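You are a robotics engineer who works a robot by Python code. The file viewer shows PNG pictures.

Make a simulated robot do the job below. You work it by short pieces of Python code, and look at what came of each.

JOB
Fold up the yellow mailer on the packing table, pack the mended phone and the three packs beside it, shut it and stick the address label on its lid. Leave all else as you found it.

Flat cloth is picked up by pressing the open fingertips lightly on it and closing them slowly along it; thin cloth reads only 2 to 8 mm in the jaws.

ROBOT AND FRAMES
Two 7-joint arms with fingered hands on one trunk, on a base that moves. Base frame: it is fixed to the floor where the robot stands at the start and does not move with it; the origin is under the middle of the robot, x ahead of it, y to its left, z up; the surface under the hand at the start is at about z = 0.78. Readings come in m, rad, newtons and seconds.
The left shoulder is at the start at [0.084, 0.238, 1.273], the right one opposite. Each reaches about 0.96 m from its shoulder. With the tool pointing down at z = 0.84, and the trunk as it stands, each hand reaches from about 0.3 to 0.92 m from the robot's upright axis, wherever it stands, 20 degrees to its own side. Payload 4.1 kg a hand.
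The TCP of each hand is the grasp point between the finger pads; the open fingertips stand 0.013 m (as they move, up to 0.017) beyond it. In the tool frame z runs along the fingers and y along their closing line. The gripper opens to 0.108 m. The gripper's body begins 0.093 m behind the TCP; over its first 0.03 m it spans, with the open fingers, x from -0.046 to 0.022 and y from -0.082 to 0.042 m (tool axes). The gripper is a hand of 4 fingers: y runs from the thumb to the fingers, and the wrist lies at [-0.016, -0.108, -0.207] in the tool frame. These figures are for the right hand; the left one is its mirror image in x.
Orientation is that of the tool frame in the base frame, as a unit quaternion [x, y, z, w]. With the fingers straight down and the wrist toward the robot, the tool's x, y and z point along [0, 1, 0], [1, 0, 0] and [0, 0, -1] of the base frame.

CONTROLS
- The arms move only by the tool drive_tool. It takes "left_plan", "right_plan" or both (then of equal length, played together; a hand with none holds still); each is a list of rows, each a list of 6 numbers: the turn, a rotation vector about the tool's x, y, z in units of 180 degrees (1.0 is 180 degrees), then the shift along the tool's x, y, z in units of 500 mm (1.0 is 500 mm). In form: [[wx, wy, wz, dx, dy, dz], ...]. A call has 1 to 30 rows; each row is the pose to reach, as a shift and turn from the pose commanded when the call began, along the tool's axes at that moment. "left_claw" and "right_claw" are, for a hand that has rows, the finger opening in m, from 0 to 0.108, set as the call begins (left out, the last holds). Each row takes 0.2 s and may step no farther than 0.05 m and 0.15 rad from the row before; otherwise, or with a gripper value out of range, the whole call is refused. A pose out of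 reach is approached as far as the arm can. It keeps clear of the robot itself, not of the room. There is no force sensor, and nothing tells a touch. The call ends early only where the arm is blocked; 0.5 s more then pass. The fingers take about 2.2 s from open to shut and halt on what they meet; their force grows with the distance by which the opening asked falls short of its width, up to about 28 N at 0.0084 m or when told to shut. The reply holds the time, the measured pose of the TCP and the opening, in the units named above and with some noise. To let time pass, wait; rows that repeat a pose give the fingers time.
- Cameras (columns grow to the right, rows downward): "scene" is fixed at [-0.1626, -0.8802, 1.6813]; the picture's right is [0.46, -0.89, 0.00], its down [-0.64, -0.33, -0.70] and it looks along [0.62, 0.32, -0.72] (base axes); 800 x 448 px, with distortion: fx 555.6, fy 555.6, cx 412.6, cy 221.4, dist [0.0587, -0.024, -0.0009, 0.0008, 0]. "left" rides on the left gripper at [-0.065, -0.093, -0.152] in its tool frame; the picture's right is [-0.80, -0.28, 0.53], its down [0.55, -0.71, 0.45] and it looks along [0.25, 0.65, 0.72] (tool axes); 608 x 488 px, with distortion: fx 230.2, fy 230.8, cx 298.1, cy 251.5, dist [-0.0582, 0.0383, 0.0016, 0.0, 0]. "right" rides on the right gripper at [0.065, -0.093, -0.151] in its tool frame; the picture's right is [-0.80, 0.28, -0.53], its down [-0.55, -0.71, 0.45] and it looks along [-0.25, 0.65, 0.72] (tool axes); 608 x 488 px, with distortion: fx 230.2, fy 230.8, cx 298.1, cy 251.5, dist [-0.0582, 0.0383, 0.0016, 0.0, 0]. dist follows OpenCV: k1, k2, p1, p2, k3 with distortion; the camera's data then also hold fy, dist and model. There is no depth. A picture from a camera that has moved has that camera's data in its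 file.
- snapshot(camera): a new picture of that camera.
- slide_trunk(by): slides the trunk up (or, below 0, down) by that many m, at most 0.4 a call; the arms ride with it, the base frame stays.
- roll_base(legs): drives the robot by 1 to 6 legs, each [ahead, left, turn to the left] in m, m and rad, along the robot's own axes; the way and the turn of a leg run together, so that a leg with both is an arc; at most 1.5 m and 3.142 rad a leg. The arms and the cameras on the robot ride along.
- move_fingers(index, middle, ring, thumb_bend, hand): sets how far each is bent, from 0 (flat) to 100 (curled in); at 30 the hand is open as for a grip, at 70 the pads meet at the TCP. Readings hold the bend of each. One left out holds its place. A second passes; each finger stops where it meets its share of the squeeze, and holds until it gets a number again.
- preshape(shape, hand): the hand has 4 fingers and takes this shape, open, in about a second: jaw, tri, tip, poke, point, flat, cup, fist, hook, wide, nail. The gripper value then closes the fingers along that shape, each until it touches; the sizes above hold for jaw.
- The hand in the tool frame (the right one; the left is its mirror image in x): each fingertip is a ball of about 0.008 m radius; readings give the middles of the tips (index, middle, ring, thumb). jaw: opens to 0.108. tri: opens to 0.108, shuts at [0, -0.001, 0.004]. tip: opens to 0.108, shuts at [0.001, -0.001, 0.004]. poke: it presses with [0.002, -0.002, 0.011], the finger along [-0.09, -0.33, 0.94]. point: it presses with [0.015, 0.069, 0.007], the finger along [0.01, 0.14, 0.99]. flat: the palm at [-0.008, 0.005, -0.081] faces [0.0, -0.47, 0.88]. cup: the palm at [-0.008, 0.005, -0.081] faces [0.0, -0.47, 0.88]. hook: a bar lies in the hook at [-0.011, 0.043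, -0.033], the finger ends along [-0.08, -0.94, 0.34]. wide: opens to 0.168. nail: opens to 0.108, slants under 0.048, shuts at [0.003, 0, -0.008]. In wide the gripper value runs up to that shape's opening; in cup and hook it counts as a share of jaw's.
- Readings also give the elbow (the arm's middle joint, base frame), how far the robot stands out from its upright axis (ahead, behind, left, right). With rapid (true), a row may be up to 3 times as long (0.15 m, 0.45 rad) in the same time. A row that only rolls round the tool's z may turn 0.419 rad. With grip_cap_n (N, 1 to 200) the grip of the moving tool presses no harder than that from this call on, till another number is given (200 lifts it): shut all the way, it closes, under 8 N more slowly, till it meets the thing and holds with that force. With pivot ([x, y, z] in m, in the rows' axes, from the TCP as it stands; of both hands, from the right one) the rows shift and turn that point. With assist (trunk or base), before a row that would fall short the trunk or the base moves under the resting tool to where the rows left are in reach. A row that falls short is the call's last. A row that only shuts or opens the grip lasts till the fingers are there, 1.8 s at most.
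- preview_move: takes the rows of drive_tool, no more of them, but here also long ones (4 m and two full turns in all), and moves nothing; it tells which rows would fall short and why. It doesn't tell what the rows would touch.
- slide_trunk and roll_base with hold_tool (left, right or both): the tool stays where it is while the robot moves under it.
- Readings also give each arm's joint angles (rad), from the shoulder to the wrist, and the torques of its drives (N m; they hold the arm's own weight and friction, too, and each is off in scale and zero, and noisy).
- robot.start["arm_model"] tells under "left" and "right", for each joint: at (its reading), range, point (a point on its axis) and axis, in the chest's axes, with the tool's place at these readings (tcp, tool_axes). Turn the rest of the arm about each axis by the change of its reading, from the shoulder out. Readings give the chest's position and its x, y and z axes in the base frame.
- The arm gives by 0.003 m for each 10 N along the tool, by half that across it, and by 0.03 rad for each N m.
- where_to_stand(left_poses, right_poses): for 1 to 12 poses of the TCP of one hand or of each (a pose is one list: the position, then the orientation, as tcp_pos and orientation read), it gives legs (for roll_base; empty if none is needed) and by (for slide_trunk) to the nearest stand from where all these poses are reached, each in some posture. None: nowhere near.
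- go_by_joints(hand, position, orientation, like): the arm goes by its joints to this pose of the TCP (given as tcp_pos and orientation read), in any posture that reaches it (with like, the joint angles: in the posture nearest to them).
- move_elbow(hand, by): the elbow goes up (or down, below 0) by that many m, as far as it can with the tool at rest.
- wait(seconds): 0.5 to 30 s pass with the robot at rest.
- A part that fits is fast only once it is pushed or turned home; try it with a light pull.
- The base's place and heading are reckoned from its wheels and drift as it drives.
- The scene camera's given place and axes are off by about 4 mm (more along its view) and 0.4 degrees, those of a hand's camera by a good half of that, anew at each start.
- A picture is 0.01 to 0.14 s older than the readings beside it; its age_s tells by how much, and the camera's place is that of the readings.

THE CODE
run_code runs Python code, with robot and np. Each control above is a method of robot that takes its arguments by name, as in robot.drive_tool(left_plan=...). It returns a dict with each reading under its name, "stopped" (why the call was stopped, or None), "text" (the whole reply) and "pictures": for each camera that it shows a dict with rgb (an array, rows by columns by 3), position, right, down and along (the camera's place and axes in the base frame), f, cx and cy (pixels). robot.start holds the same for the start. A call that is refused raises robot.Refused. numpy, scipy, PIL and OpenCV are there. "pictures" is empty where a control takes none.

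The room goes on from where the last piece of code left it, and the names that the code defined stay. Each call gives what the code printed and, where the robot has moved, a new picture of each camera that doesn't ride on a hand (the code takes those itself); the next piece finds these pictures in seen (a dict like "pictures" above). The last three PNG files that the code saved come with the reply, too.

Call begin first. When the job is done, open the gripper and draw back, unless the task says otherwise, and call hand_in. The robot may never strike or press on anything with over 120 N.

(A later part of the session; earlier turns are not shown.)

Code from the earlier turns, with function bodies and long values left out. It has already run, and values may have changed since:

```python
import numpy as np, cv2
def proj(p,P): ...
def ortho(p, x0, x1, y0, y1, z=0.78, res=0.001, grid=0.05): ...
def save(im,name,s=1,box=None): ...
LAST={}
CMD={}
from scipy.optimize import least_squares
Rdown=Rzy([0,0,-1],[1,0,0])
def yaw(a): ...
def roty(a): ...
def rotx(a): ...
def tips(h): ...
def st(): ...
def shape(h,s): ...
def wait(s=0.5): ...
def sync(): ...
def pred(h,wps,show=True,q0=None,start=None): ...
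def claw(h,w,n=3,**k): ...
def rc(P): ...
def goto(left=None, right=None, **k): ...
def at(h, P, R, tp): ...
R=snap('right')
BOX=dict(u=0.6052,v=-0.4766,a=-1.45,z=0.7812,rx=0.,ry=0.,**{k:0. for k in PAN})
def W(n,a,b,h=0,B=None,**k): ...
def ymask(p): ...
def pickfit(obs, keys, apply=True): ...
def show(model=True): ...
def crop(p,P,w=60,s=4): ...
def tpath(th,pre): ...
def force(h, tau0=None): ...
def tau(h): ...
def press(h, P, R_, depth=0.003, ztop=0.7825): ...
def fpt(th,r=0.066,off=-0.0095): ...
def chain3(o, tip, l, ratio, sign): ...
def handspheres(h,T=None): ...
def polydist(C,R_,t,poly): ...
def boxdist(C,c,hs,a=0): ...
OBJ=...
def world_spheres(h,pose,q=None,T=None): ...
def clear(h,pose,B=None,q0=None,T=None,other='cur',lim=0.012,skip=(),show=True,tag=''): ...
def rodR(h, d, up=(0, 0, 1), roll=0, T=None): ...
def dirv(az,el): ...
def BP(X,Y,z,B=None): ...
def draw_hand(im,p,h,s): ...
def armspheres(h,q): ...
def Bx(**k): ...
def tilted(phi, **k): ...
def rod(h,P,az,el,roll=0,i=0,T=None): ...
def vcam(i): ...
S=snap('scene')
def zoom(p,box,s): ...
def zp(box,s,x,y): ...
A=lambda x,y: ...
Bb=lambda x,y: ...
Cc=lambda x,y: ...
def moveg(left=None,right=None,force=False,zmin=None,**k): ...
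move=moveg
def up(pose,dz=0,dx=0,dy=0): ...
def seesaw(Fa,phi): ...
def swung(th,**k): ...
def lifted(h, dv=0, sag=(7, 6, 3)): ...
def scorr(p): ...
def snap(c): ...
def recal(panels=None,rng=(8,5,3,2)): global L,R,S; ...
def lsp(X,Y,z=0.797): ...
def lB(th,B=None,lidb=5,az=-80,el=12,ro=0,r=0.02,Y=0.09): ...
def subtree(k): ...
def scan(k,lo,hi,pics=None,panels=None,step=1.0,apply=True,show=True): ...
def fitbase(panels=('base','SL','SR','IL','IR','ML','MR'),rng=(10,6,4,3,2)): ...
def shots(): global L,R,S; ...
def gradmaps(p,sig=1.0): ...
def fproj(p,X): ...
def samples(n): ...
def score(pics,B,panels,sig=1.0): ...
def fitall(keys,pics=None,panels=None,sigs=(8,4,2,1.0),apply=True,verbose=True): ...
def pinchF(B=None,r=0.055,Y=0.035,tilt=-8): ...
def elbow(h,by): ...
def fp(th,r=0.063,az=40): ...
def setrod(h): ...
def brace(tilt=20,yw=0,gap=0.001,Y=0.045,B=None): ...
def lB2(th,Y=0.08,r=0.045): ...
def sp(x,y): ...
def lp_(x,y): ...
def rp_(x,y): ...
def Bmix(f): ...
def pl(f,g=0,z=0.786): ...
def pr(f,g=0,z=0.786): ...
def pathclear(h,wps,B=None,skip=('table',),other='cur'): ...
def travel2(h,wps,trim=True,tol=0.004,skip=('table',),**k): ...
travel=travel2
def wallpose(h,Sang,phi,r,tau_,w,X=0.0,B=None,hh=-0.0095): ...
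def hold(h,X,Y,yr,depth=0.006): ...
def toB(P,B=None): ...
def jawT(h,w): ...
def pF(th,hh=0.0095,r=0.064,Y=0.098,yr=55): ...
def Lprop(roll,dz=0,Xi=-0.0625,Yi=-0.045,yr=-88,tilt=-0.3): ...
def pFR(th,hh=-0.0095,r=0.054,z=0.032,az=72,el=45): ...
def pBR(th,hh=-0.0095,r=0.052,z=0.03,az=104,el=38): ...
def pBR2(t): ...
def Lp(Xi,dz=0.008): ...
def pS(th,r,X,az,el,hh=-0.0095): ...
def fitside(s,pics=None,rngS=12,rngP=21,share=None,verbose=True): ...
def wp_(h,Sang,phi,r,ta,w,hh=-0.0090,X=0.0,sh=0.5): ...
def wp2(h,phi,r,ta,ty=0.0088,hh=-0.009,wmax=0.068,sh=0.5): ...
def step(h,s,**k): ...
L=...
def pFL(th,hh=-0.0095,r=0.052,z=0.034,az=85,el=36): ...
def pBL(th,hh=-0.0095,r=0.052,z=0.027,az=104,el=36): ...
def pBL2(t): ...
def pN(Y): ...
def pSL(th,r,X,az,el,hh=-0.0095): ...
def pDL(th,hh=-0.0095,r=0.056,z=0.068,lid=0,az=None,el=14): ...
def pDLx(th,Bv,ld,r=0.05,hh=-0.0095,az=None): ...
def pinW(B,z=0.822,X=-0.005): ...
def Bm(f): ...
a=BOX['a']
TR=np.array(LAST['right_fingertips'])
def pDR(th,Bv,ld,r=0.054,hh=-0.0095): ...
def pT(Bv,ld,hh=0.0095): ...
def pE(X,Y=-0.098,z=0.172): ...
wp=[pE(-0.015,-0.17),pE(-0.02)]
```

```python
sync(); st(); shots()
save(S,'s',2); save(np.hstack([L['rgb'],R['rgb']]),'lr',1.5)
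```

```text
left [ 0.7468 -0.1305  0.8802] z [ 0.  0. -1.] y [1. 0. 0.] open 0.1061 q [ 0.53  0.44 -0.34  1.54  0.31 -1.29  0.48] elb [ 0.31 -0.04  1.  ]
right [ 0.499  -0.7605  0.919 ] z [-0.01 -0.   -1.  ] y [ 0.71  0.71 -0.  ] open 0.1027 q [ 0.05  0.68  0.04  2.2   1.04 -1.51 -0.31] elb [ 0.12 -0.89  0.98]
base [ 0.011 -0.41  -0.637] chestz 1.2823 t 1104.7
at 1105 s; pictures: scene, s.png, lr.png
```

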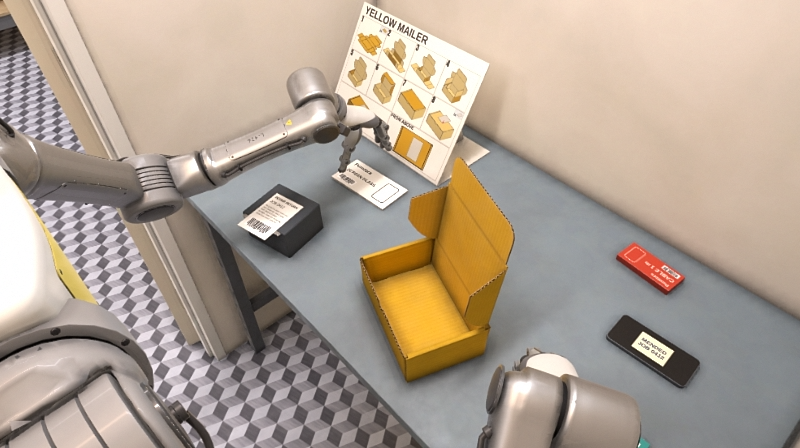

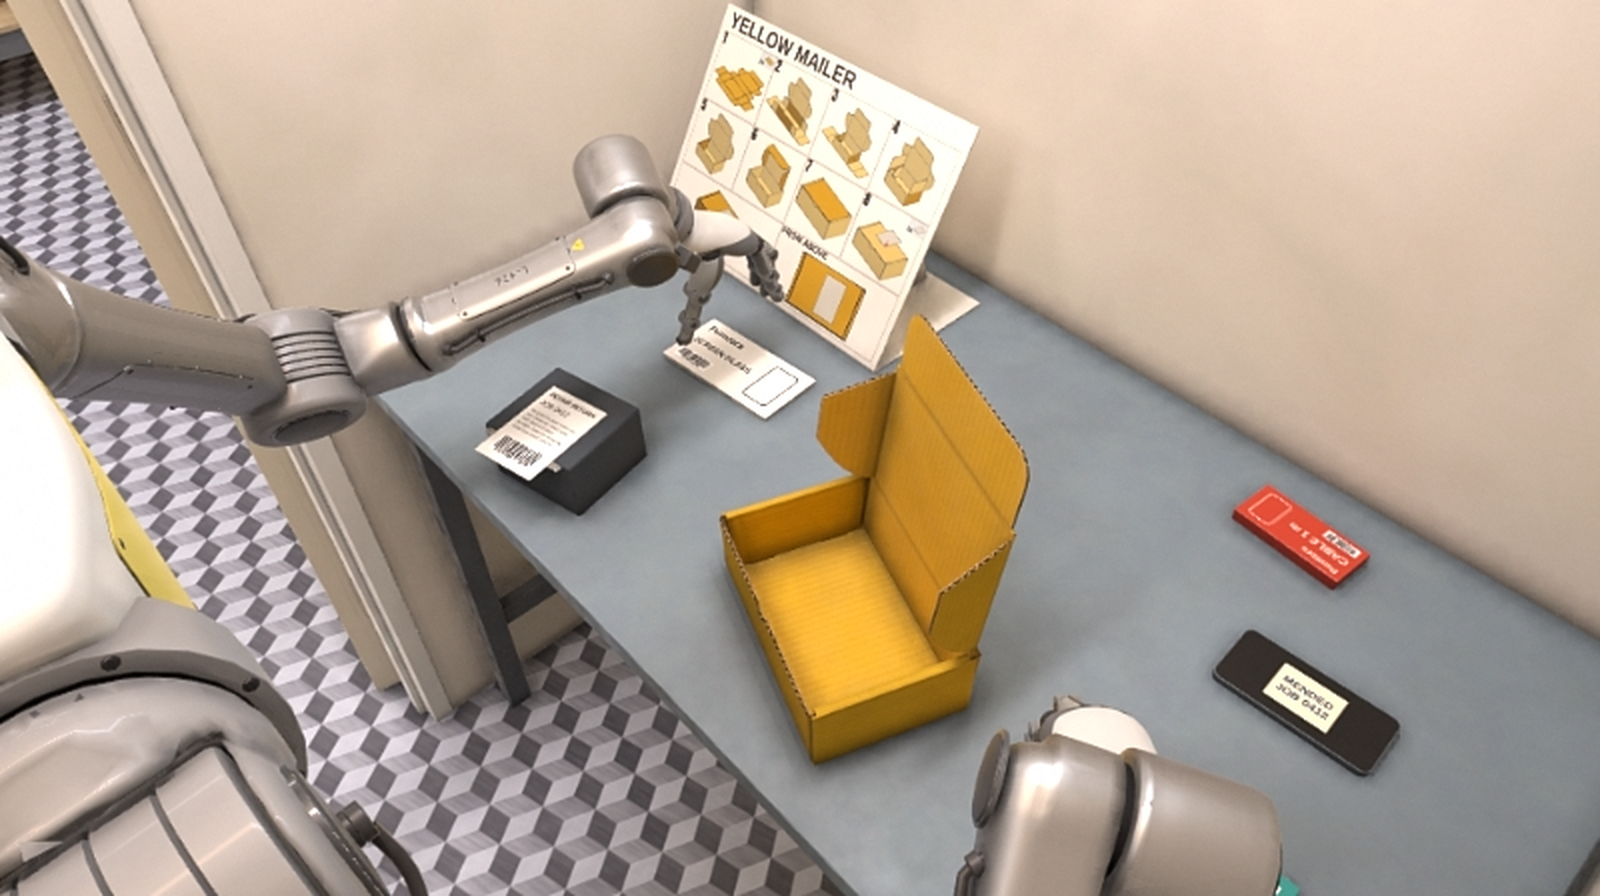

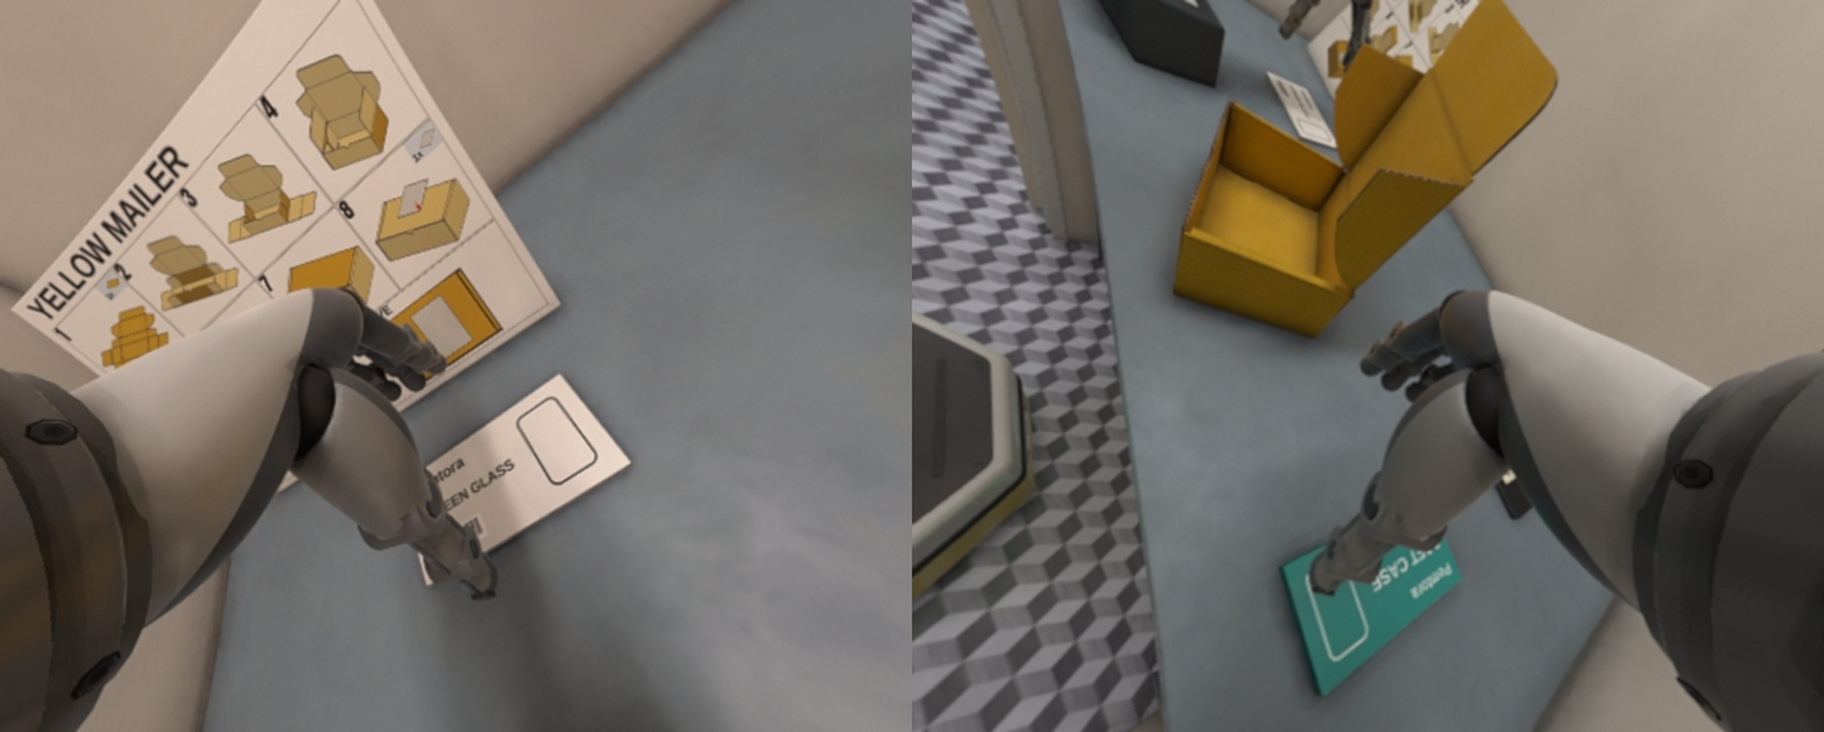

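View /workdir/runs/start0/card.png

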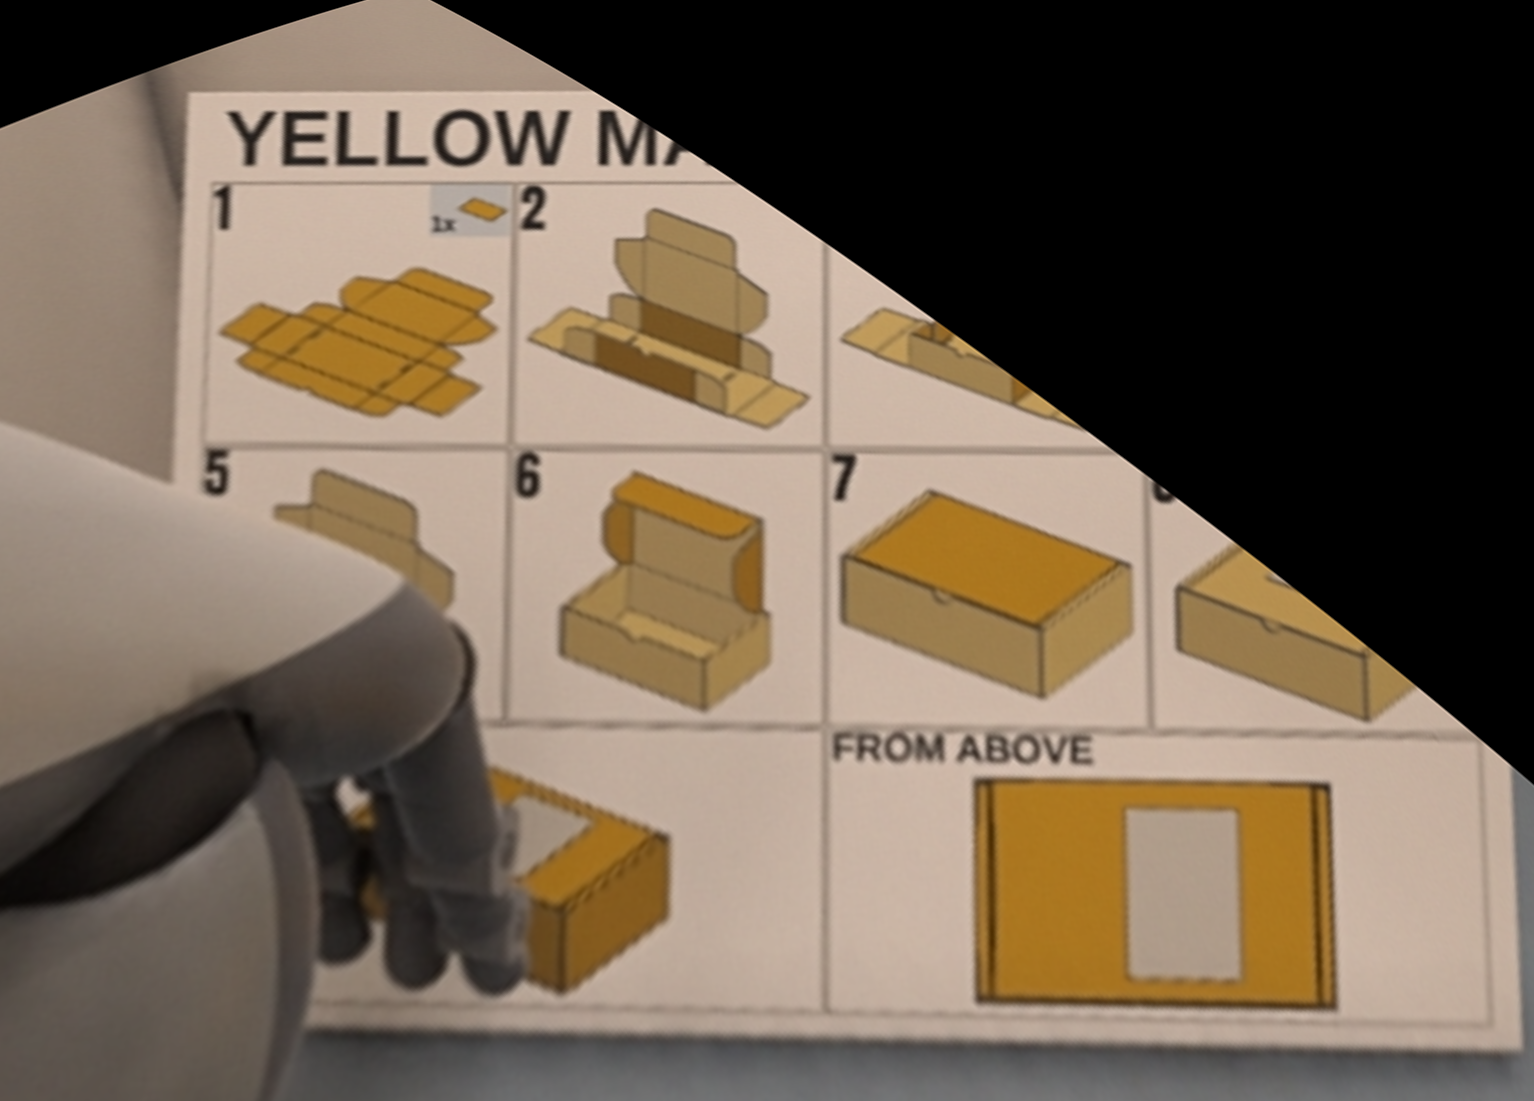

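```python
print(np.array(LAST['left_fingertips']), [k for k in LAST if 'left' in k])
OBJ.pop('glass',None)
GL=dict(u=0.7615,v=-0.1175,a=3.0)
Rg=yaw(GL['a'])*Rdown
ps=(np.array([GL['u'],GL['v'],0.815]),Rg)
clear('left',ps,lim=0.03)
goto(left=ps)
L=snap('left'); S=snap('scene')
save(L,'l',2)
save(np.hstack([ortho(L,0.68,0.85,-0.23,-0.0,0.783,0.0004,0.02),ortho(S,0.68,0.85,-0.23,-0.0,0.783,0.0004,0.02)]),'o1')
print(tips('left'))
```

```text
[[-0.0086  0.0622  0.0037]
 [ 0.0095  0.0607  0.0051]
 [ 0.0275  0.0612 -0.0008]
 [ 0.007  -0.0611  0.002 ]] ['left_tcp_pos', 'left_orientation', 'left_opening', 'left_shape', 'left_bend', 'left_fingertips', 'left_joint angles', 'left_joint torques', 'left_elbow', 'trunk travel left (down, up)']
 left ik 0.000 marg 0.79 elb [ 0.32 -0.05  0.99] | table-middleD 22
left err mm [-0.6  1.1 -1. ] rot [0.002 0.003 0.001] open 0.1061
[[ 0.8234 -0.1216  0.8101]
 [ 0.8209 -0.1037  0.8087]
 [ 0.8205 -0.0857  0.8147]
 [ 0.6995 -0.1127  0.8122]]
at 1107 s; pictures: scene, l.png, o1.png
```

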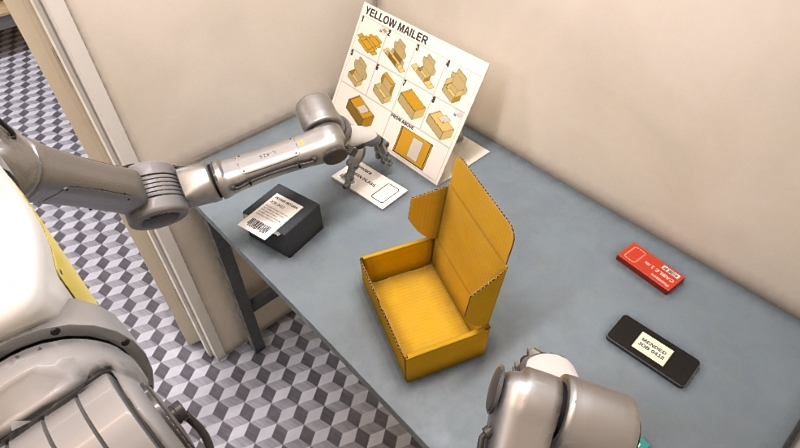

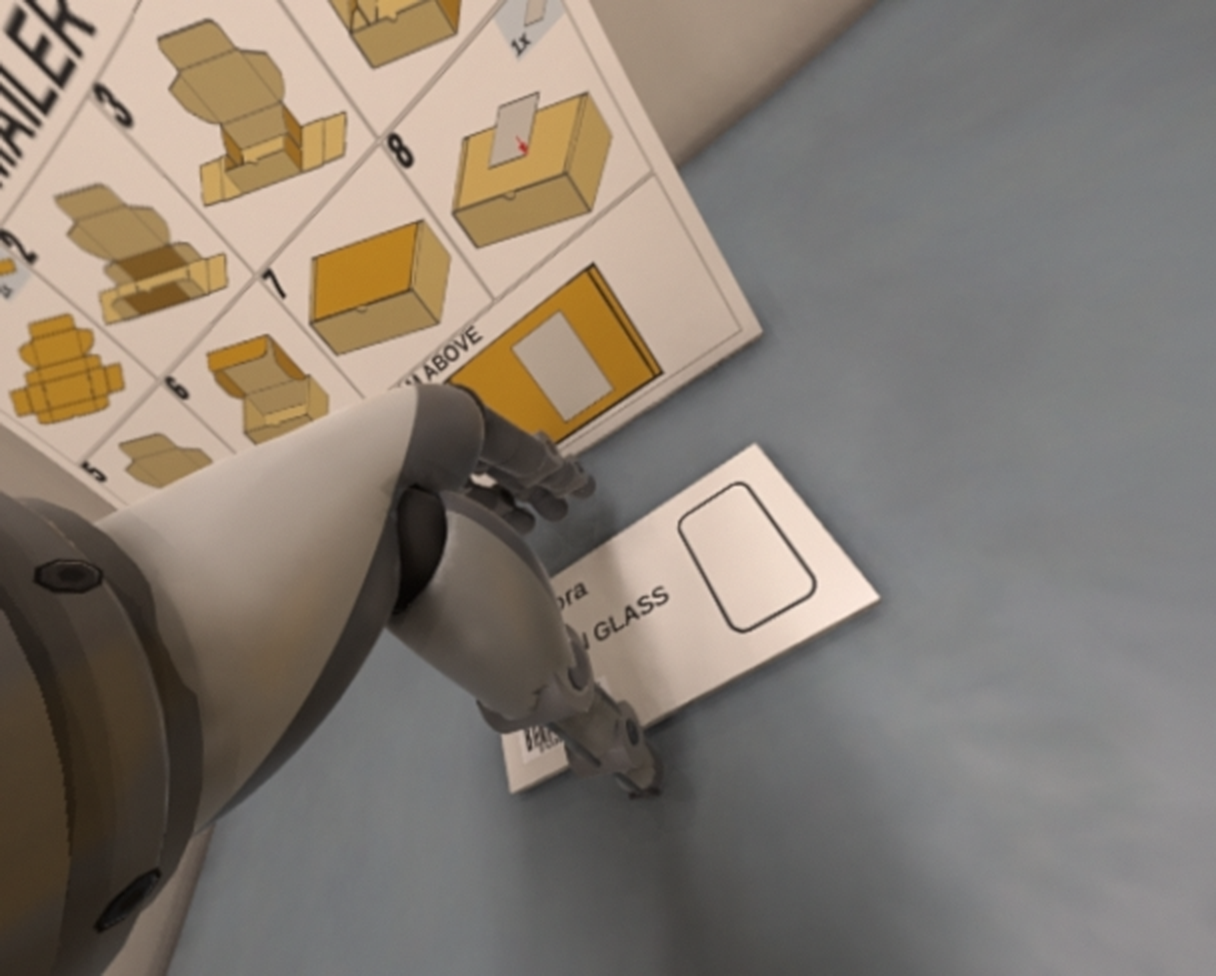

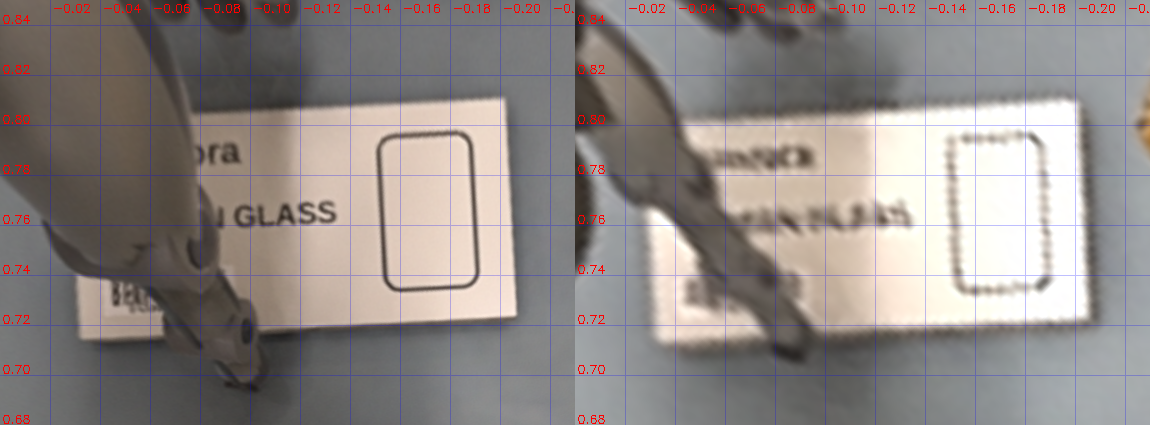

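```python
print(L['position'])
save(L,'z1',10,box=(370,270,460,345)); save(L,'z2',10,box=(235,340,340,415))
A=np.array([0.7225,-0.207,0.78]); Bq=np.array([0.713,-0.033,0.78])
for z in (0,0.003,0.006): print(z,proj(L,A+[0,0,z]),proj(L,Bq+[0,0,z]))
```

```text
[ 0.6728 -0.1877  0.9666]
0 [[441.9265 300.8646]] [[258.2089 397.7223]]
0.003 [[441.6389 299.6708]] [[255.9978 397.8098]]
0.006 [[441.3433 298.4436]] [[253.7391 397.8989]]
at 1107 s; pictures: z1.png, z2.png
```

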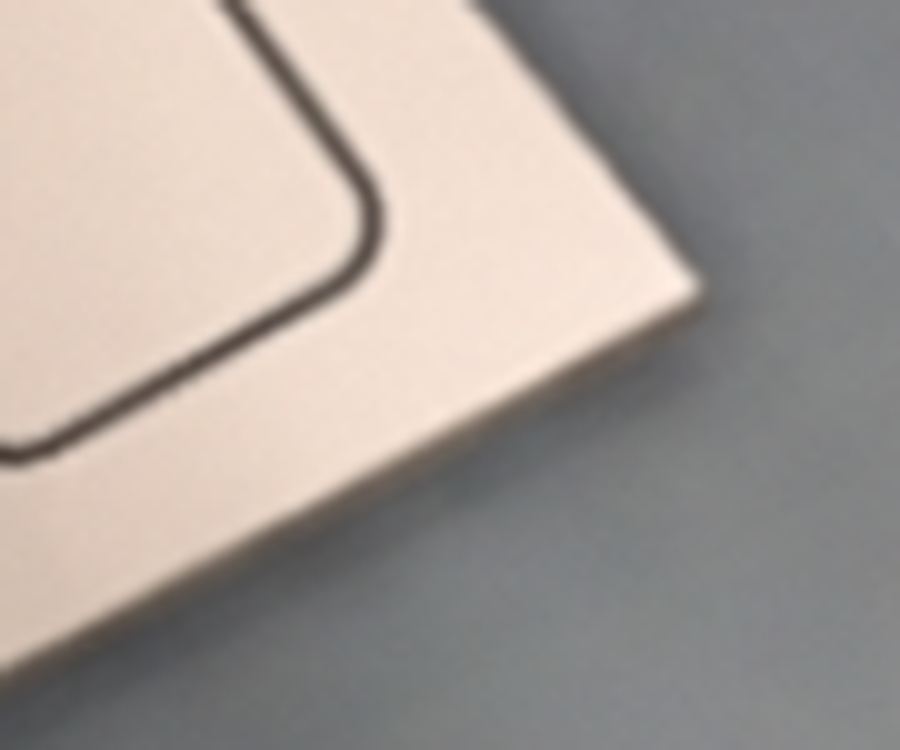

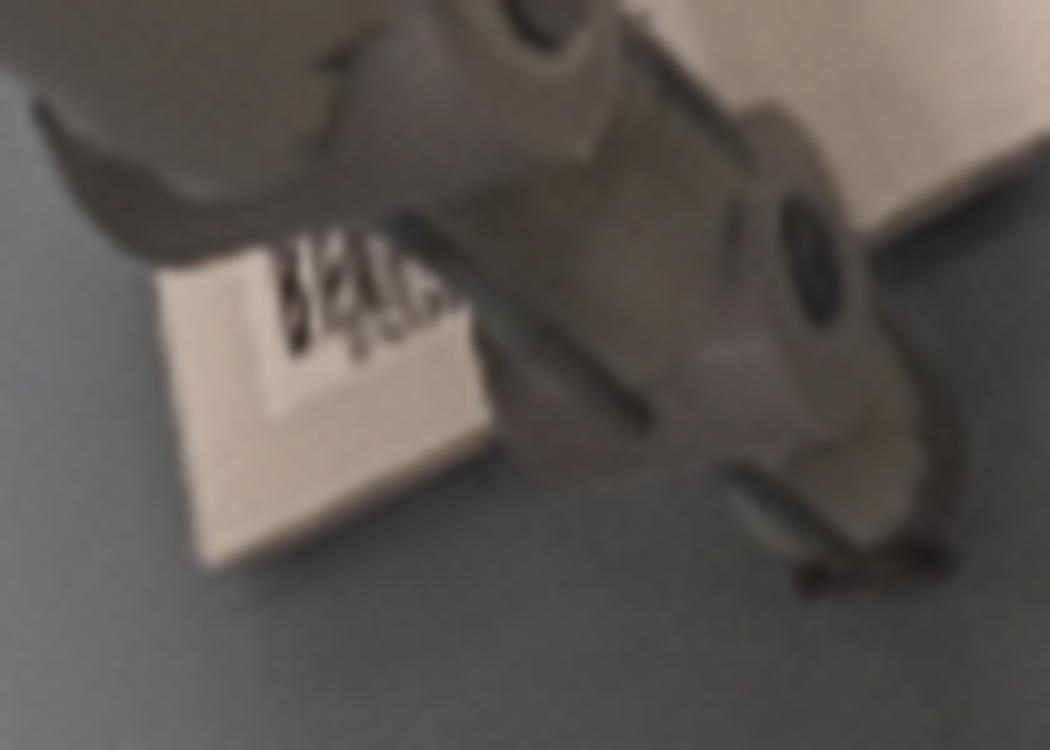

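```python
move(left=up(CMD['left'],0.02),quiet=True)
shape('left','tri'); wait(0.5); print(np.array(LAST['left_fingertips']),LAST['left_opening'],LAST['left_bend'])
claw('left',0.100,6); print(np.array(LAST['left_fingertips']),LAST['left_opening'])
claw('left',0.087,6); print(np.array(LAST['left_fingertips']),LAST['left_opening'])
claw('left',0.100,6); print(np.array(LAST['left_fingertips']),LAST['left_opening'])
L=snap('left'); save(L,'l',2)
```

```text
[[-0.0086  0.0622  0.0037]
 [ 0.0095  0.0607  0.0051]
 [ 0.0267 -0.0081 -0.0584]
 [ 0.007  -0.0611  0.002 ]] 0.1061 [30.0, 30.0, 95.0, 31.0]
[[-0.0091  0.0572  0.0045]
 [ 0.0106  0.0585  0.0034]
 [ 0.0262 -0.008  -0.0591]
 [ 0.007  -0.0567  0.0032]] 0.0998
[[-0.0088  0.0513  0.0042]
 [ 0.0106  0.0514  0.004 ]
 [ 0.0262 -0.008  -0.0591]
 [ 0.0055 -0.0507  0.002 ]] 0.0847
[[-0.0094  0.058   0.0041]
 [ 0.01    0.0562  0.004 ]
 [ 0.0262 -0.008  -0.0591]
 [ 0.0065 -0.0556  0.0026]] 0.0978
at 1115 s; pictures: scene, l.png
```

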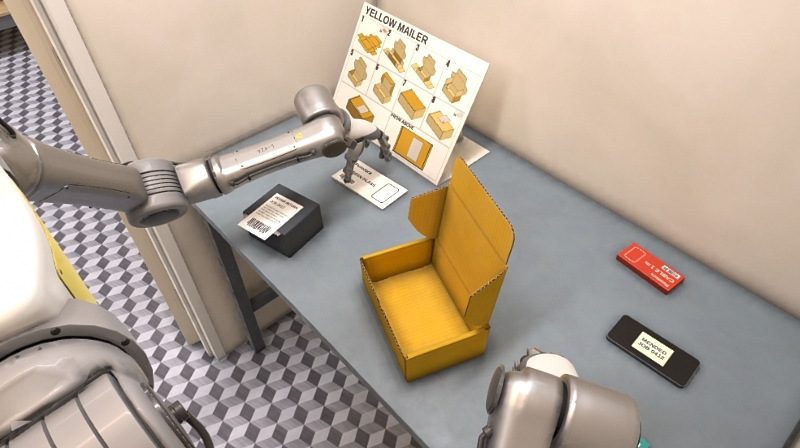

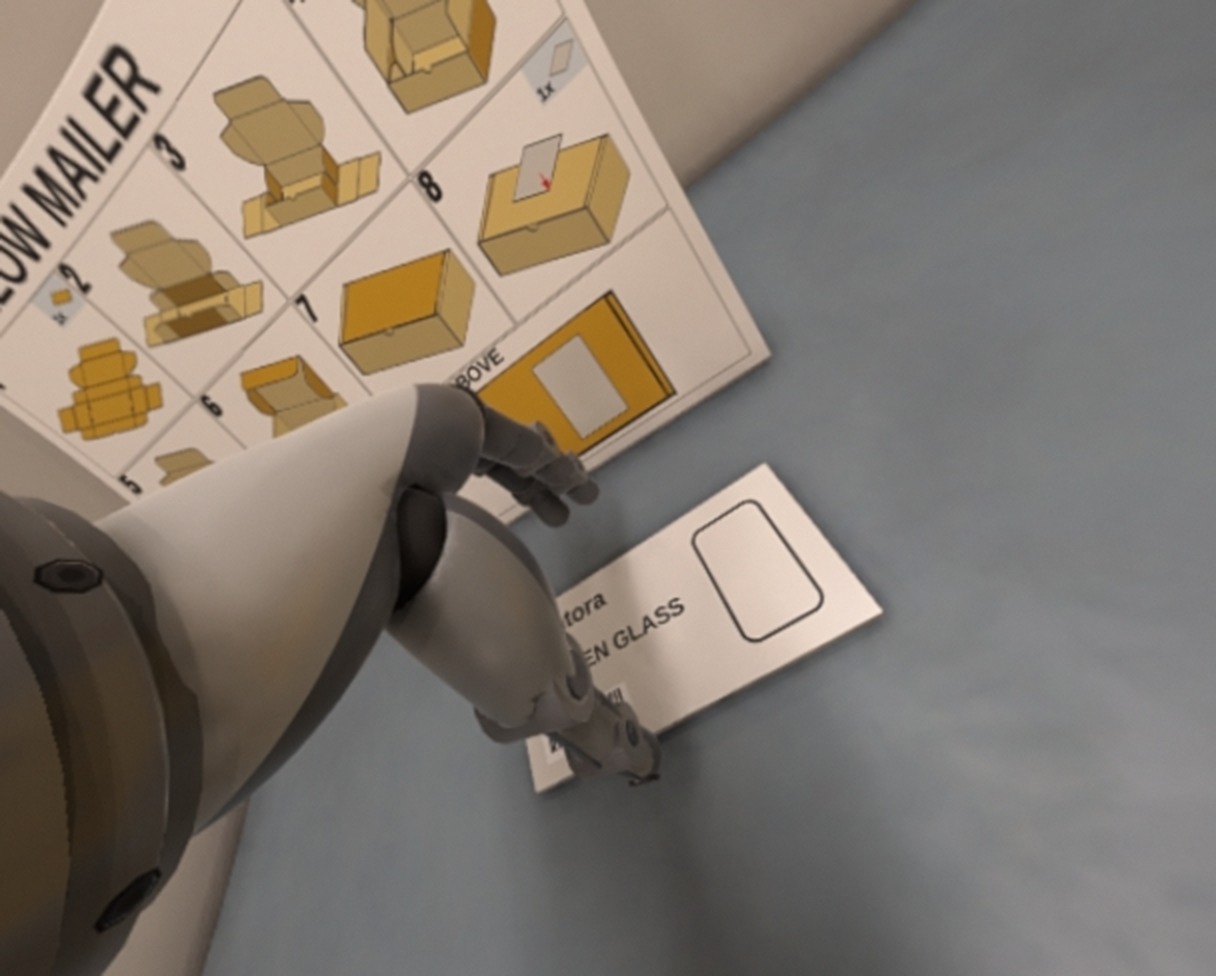

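```python
def levelgrip(h,u,v,yw,T=None,zt=0.788,idx=(0,1)):
    T=np.array(LAST[h+'_fingertips'] if T is None else T); f=T[list(idx)].mean(0); th=T[3]
    t=np.degrees((f[2]-th[2])/(f[1]-th[1])); R_=yaw(yw)*roty(-t)*Rdown
    mid=(f+th)/2
    return at(h,[u,v,zt],R_,mid)
claw('left',0.104,4)
ps=levelgrip('left',GL['u'],GL['v'],GL['a'])
goto(left=up(ps,0.010)); t0=tau('left'); print(tips('left'))
for dz in (0.003,0.0,-0.0015):
    move(left=up(ps,dz),ds=0.003,hold=2,quiet=True); print(dz,np.round(force('left',t0),1),np.round(tips('left')[:,2],4))
L=snap('left'); save(L,'l',3,box=(200,150,480,440))
```

```text
left err mm [-0.3 -2.6 -0.4] rot [ 0.003 -0.005  0.001] open 0.1016
[[ 0.8217 -0.1285  0.798 ]
 [ 0.8196 -0.1111  0.7976]
 [ 0.7504 -0.0979  0.8597]
 [ 0.7019 -0.1193  0.7973]]
0.003 [ 0.5  0.  -0.6] [0.7929 0.7925 0.8546 0.7922]
0.0 [ 0.8 -0.  -0.7] [0.7883 0.7879 0.8503 0.7881]
-0.0015 [0.3 0.3 1.7] [0.7882 0.7878 0.8498 0.7872]
at 1121 s; pictures: scene, l.png
```

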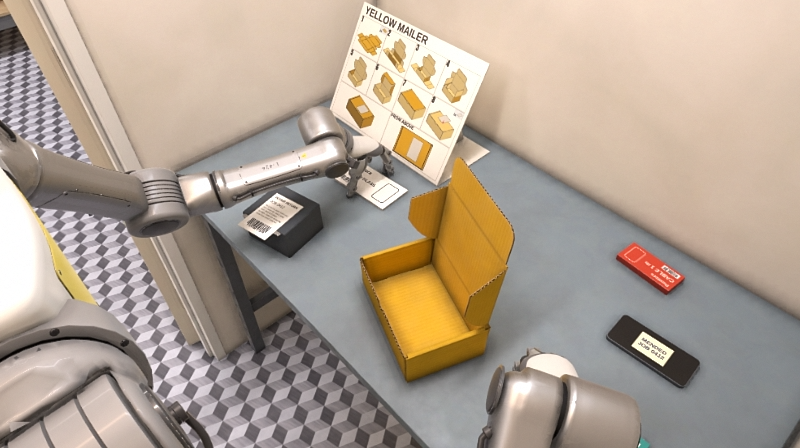

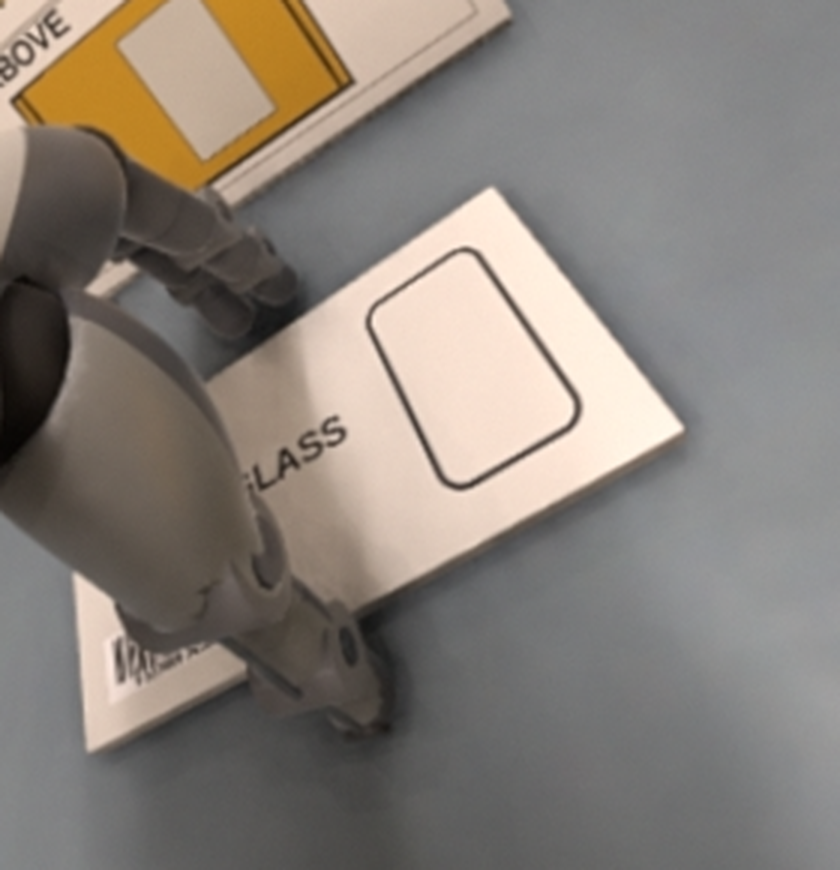

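```python
claw('left',0.070,8,grip_cap_n=6); print(LAST['left_opening'],np.round(tips('left'),4),np.round(force('left',t0),1))
wait(0.5); print(LAST['left_opening'])
L0=snap('left')
move(left=up(ps,0.012),ds=0.003,hold=2,quiet=True); print(LAST['left_opening'],np.round(tips('left'),4))
L=snap('left'); S=snap('scene')
save(np.hstack([L0['rgb'][150:440,200:480],L['rgb'][150:440,200:480]]),'l',3); save(S,'s',6,box=(310,140,430,230))
```

```text
0.0802 [[ 0.8092 -0.1288  0.7883]
 [ 0.8079 -0.1105  0.7885]
 [ 0.7527 -0.0959  0.8615]
 [ 0.711  -0.1196  0.7885]] [0.3 0.4 3.9]
0.0794
0.0741 [[ 0.8053 -0.1286  0.7991]
 [ 0.807  -0.1103  0.7993]
 [ 0.7547 -0.0962  0.8747]
 [ 0.7164 -0.1198  0.8003]]
at 1126 s; pictures: scene, l.png, s.png
```

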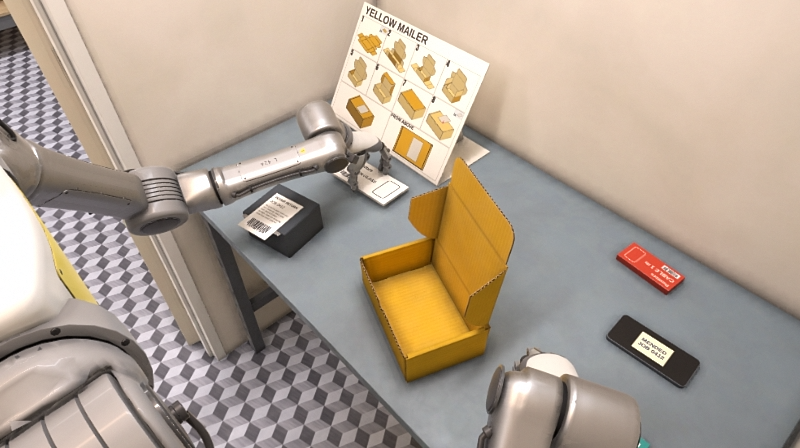

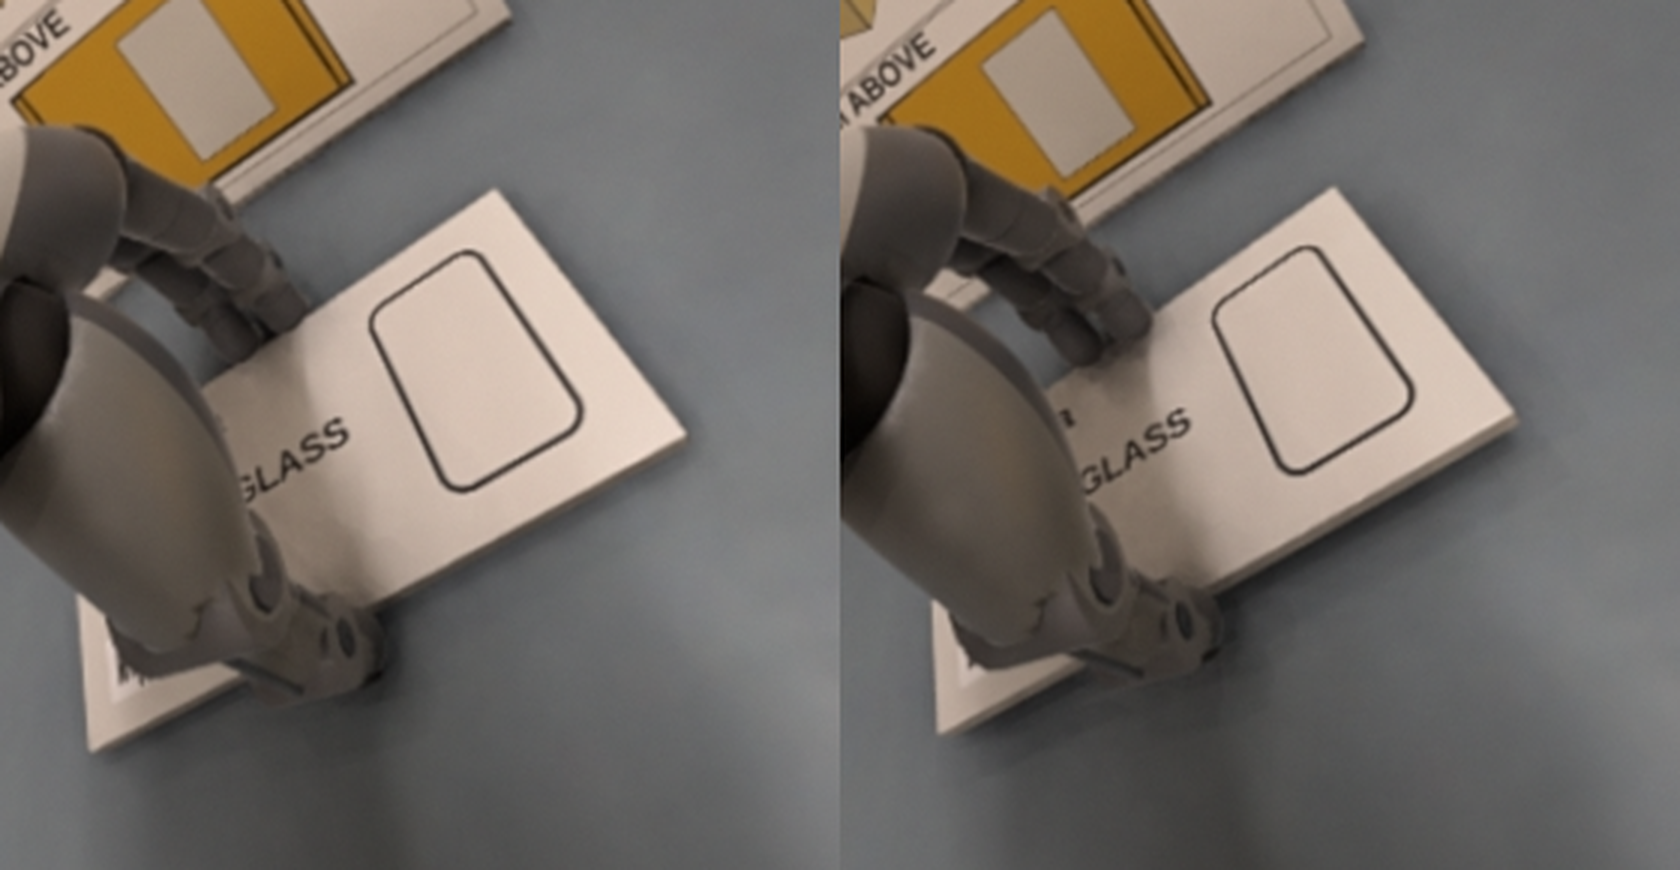

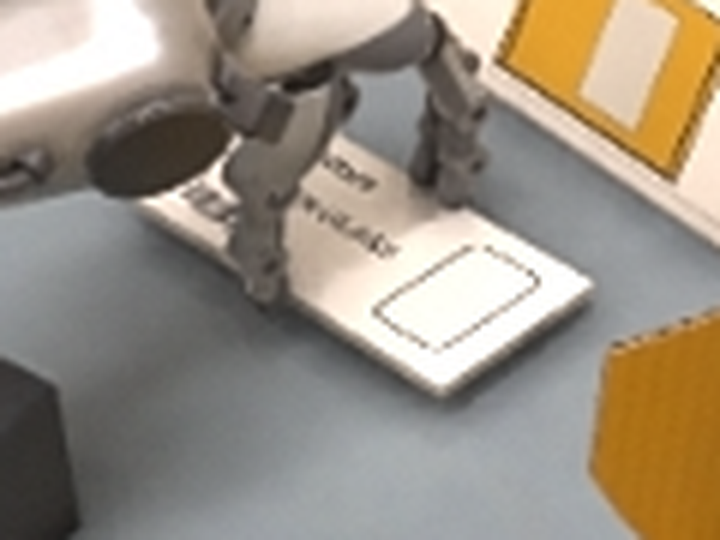

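```python
def fitplate(obs,w,l,x0):
    # obs: (pic,(sx,sy),(u,v)); plate frame x across (w), y along (l); top face
    def P(x,s): return x[:3]+(yaw(x[3])*rotx(x[4])*roty(x[5])).apply([s[0]*w/2,s[1]*l/2,0])
    f=lambda x: np.concatenate([proj(p,P(x,s))[0]-uv for p,s,uv in obs])
    so=least_squares(f,np.array(x0,float),x_scale=[.001,.001,.001,1,1,1]); x=so.x
    print('plate',np.round(x,4),'res',np.round(so.fun,1)); print(np.array([P(x,s) for s in ((1,1),(1,-1),(-1,-1),(-1,1))]))
    return x
def z2uv(x,y,s,x0,y0): return np.array([x0+x/s-0.5,y0+y/s-0.5])
o0=[(L0,(1,-1),z2uv(497,189,3,200,150)),(L0,(-1,-1),z2uv(687,433,3,200,150)),(L0,(-1,1),z2uv(92,750,3,200,150))]
fitplate(o0,0.087,0.174,[0.76,-0.117,0.785,3,0,0])
o1=[(L,(1,-1),z2uv(1335-840,186,3,200,150)),(L,(-1,-1),z2uv(1515-840,413,3,200,150)),(L,(-1,1),z2uv(938-840,728,3,200,150))]
fitplate(o1,0.087,0.174,[0.76,-0.117,0.795,3,0,0])
wait(1.0); print(LAST['left_opening'],np.round(tips('left'),4))
L=snap('left'); save(L,'l',6,box=(230,200,390,400))
```

```text
plate [ 0.7618 -0.118   0.7825  2.7933 -0.1319  0.8037] res [ 0.  0.  0.  0.  0. -0.]
[[ 0.801  -0.029   0.7817]
 [ 0.8095 -0.2028  0.7821]
 [ 0.7226 -0.207   0.7833]
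 [ 0.7141 -0.0332  0.7829]]
plate [ 0.7663 -0.117   0.7902  2.946  -0.0042  2.1051] res [ 0.  0.  0.  0. -0.  0.]
[[ 0.8053 -0.0279  0.7886]
 [ 0.8142 -0.2016  0.7887]
 [ 0.7274 -0.2061  0.7919]
 [ 0.7185 -0.0323  0.7918]]
0.0743 [[ 0.8053 -0.1287  0.7989]
 [ 0.8069 -0.1105  0.8002]
 [ 0.7548 -0.0963  0.8745]
 [ 0.7164 -0.1199  0.8001]]
at 1127 s; pictures: scene, l.png
```

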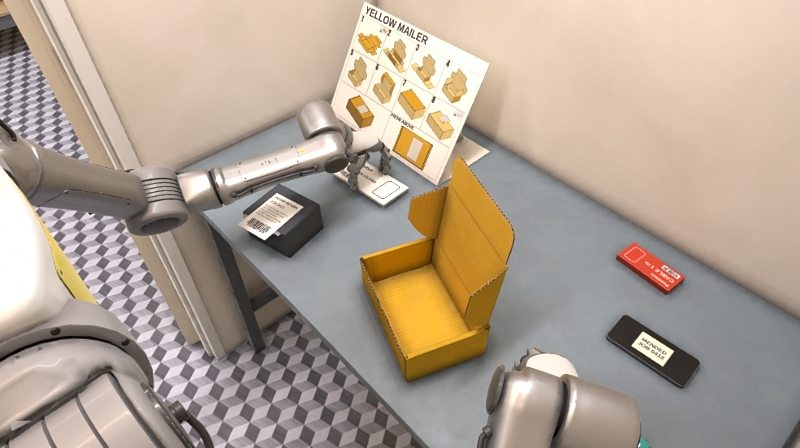

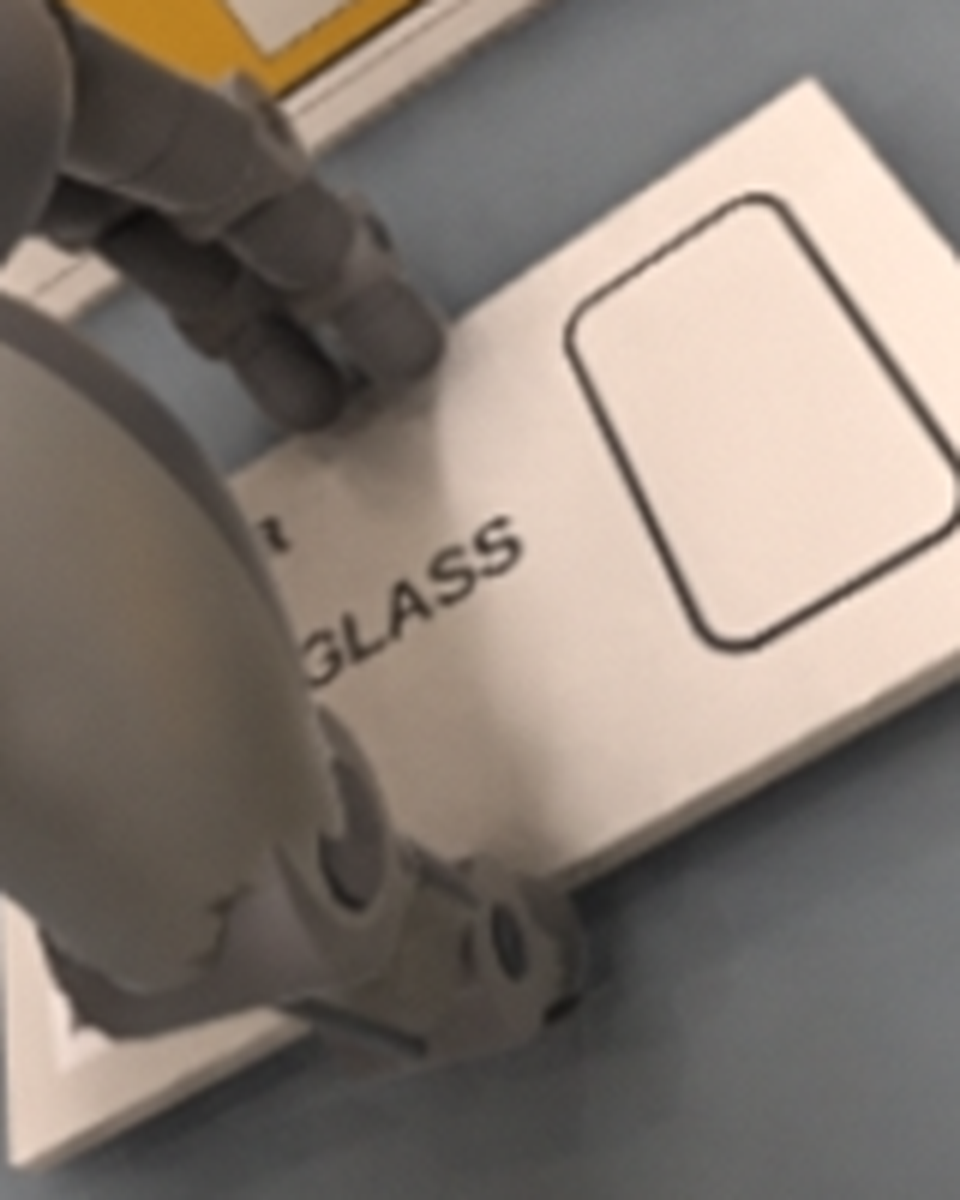

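```python
La=snap('left'); wait(6); Lb=snap('left')
p0=CMD['left']
move(left=[up(p0,0.003,0,0.01),up(p0,0,0,-0.01),up(p0,0.004,0.01,0),up(p0,0,-0.01,0),up(p0,0.006),p0],ds=0.03,hold=2,quiet=True)
Lc=snap('left'); print(LAST['left_opening'],np.round(tips('left'),4))
def corner(p,uv,w=5):
    g=cv2.cvtColor(p['rgb'],cv2.COLOR_RGB2GRAY); c=np.array([[uv]],np.float32)
    cv2.cornerSubPix(g,c,(w,w),(-1,-1),(3,40,0.001)); return c[0,0]
for p in (L,La,Lb,Lc): print([np.round(corner(p,o[2]),2) for o in o1])
save(np.hstack([La['rgb'][190:410,220:440],Lc['rgb'][190:410,220:440]]),'l',4)
```

```text
0.0743 [[ 0.8043 -0.13    0.8002]
 [ 0.8059 -0.1118  0.8015]
 [ 0.7537 -0.0976  0.8758]
 [ 0.7153 -0.1212  0.8014]]
[array([364.51, 212.25], dtype=float32), array([424.72, 287.77], dtype=float32), array([231.62, 394.35], dtype=float32)]
[array([364.53, 212.25], dtype=float32), array([424.72, 287.74], dtype=float32), array([231.61, 394.35], dtype=float32)]
[array([364.53, 212.24], dtype=float32), array([424.75, 287.77], dtype=float32), array([231.59, 394.33], dtype=float32)]
[array([364.55, 212.24], dtype=float32), array([424.79, 287.76], dtype=float32), array([231.46, 394.29], dtype=float32)]
at 1134 s; pictures: scene, l.png
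```

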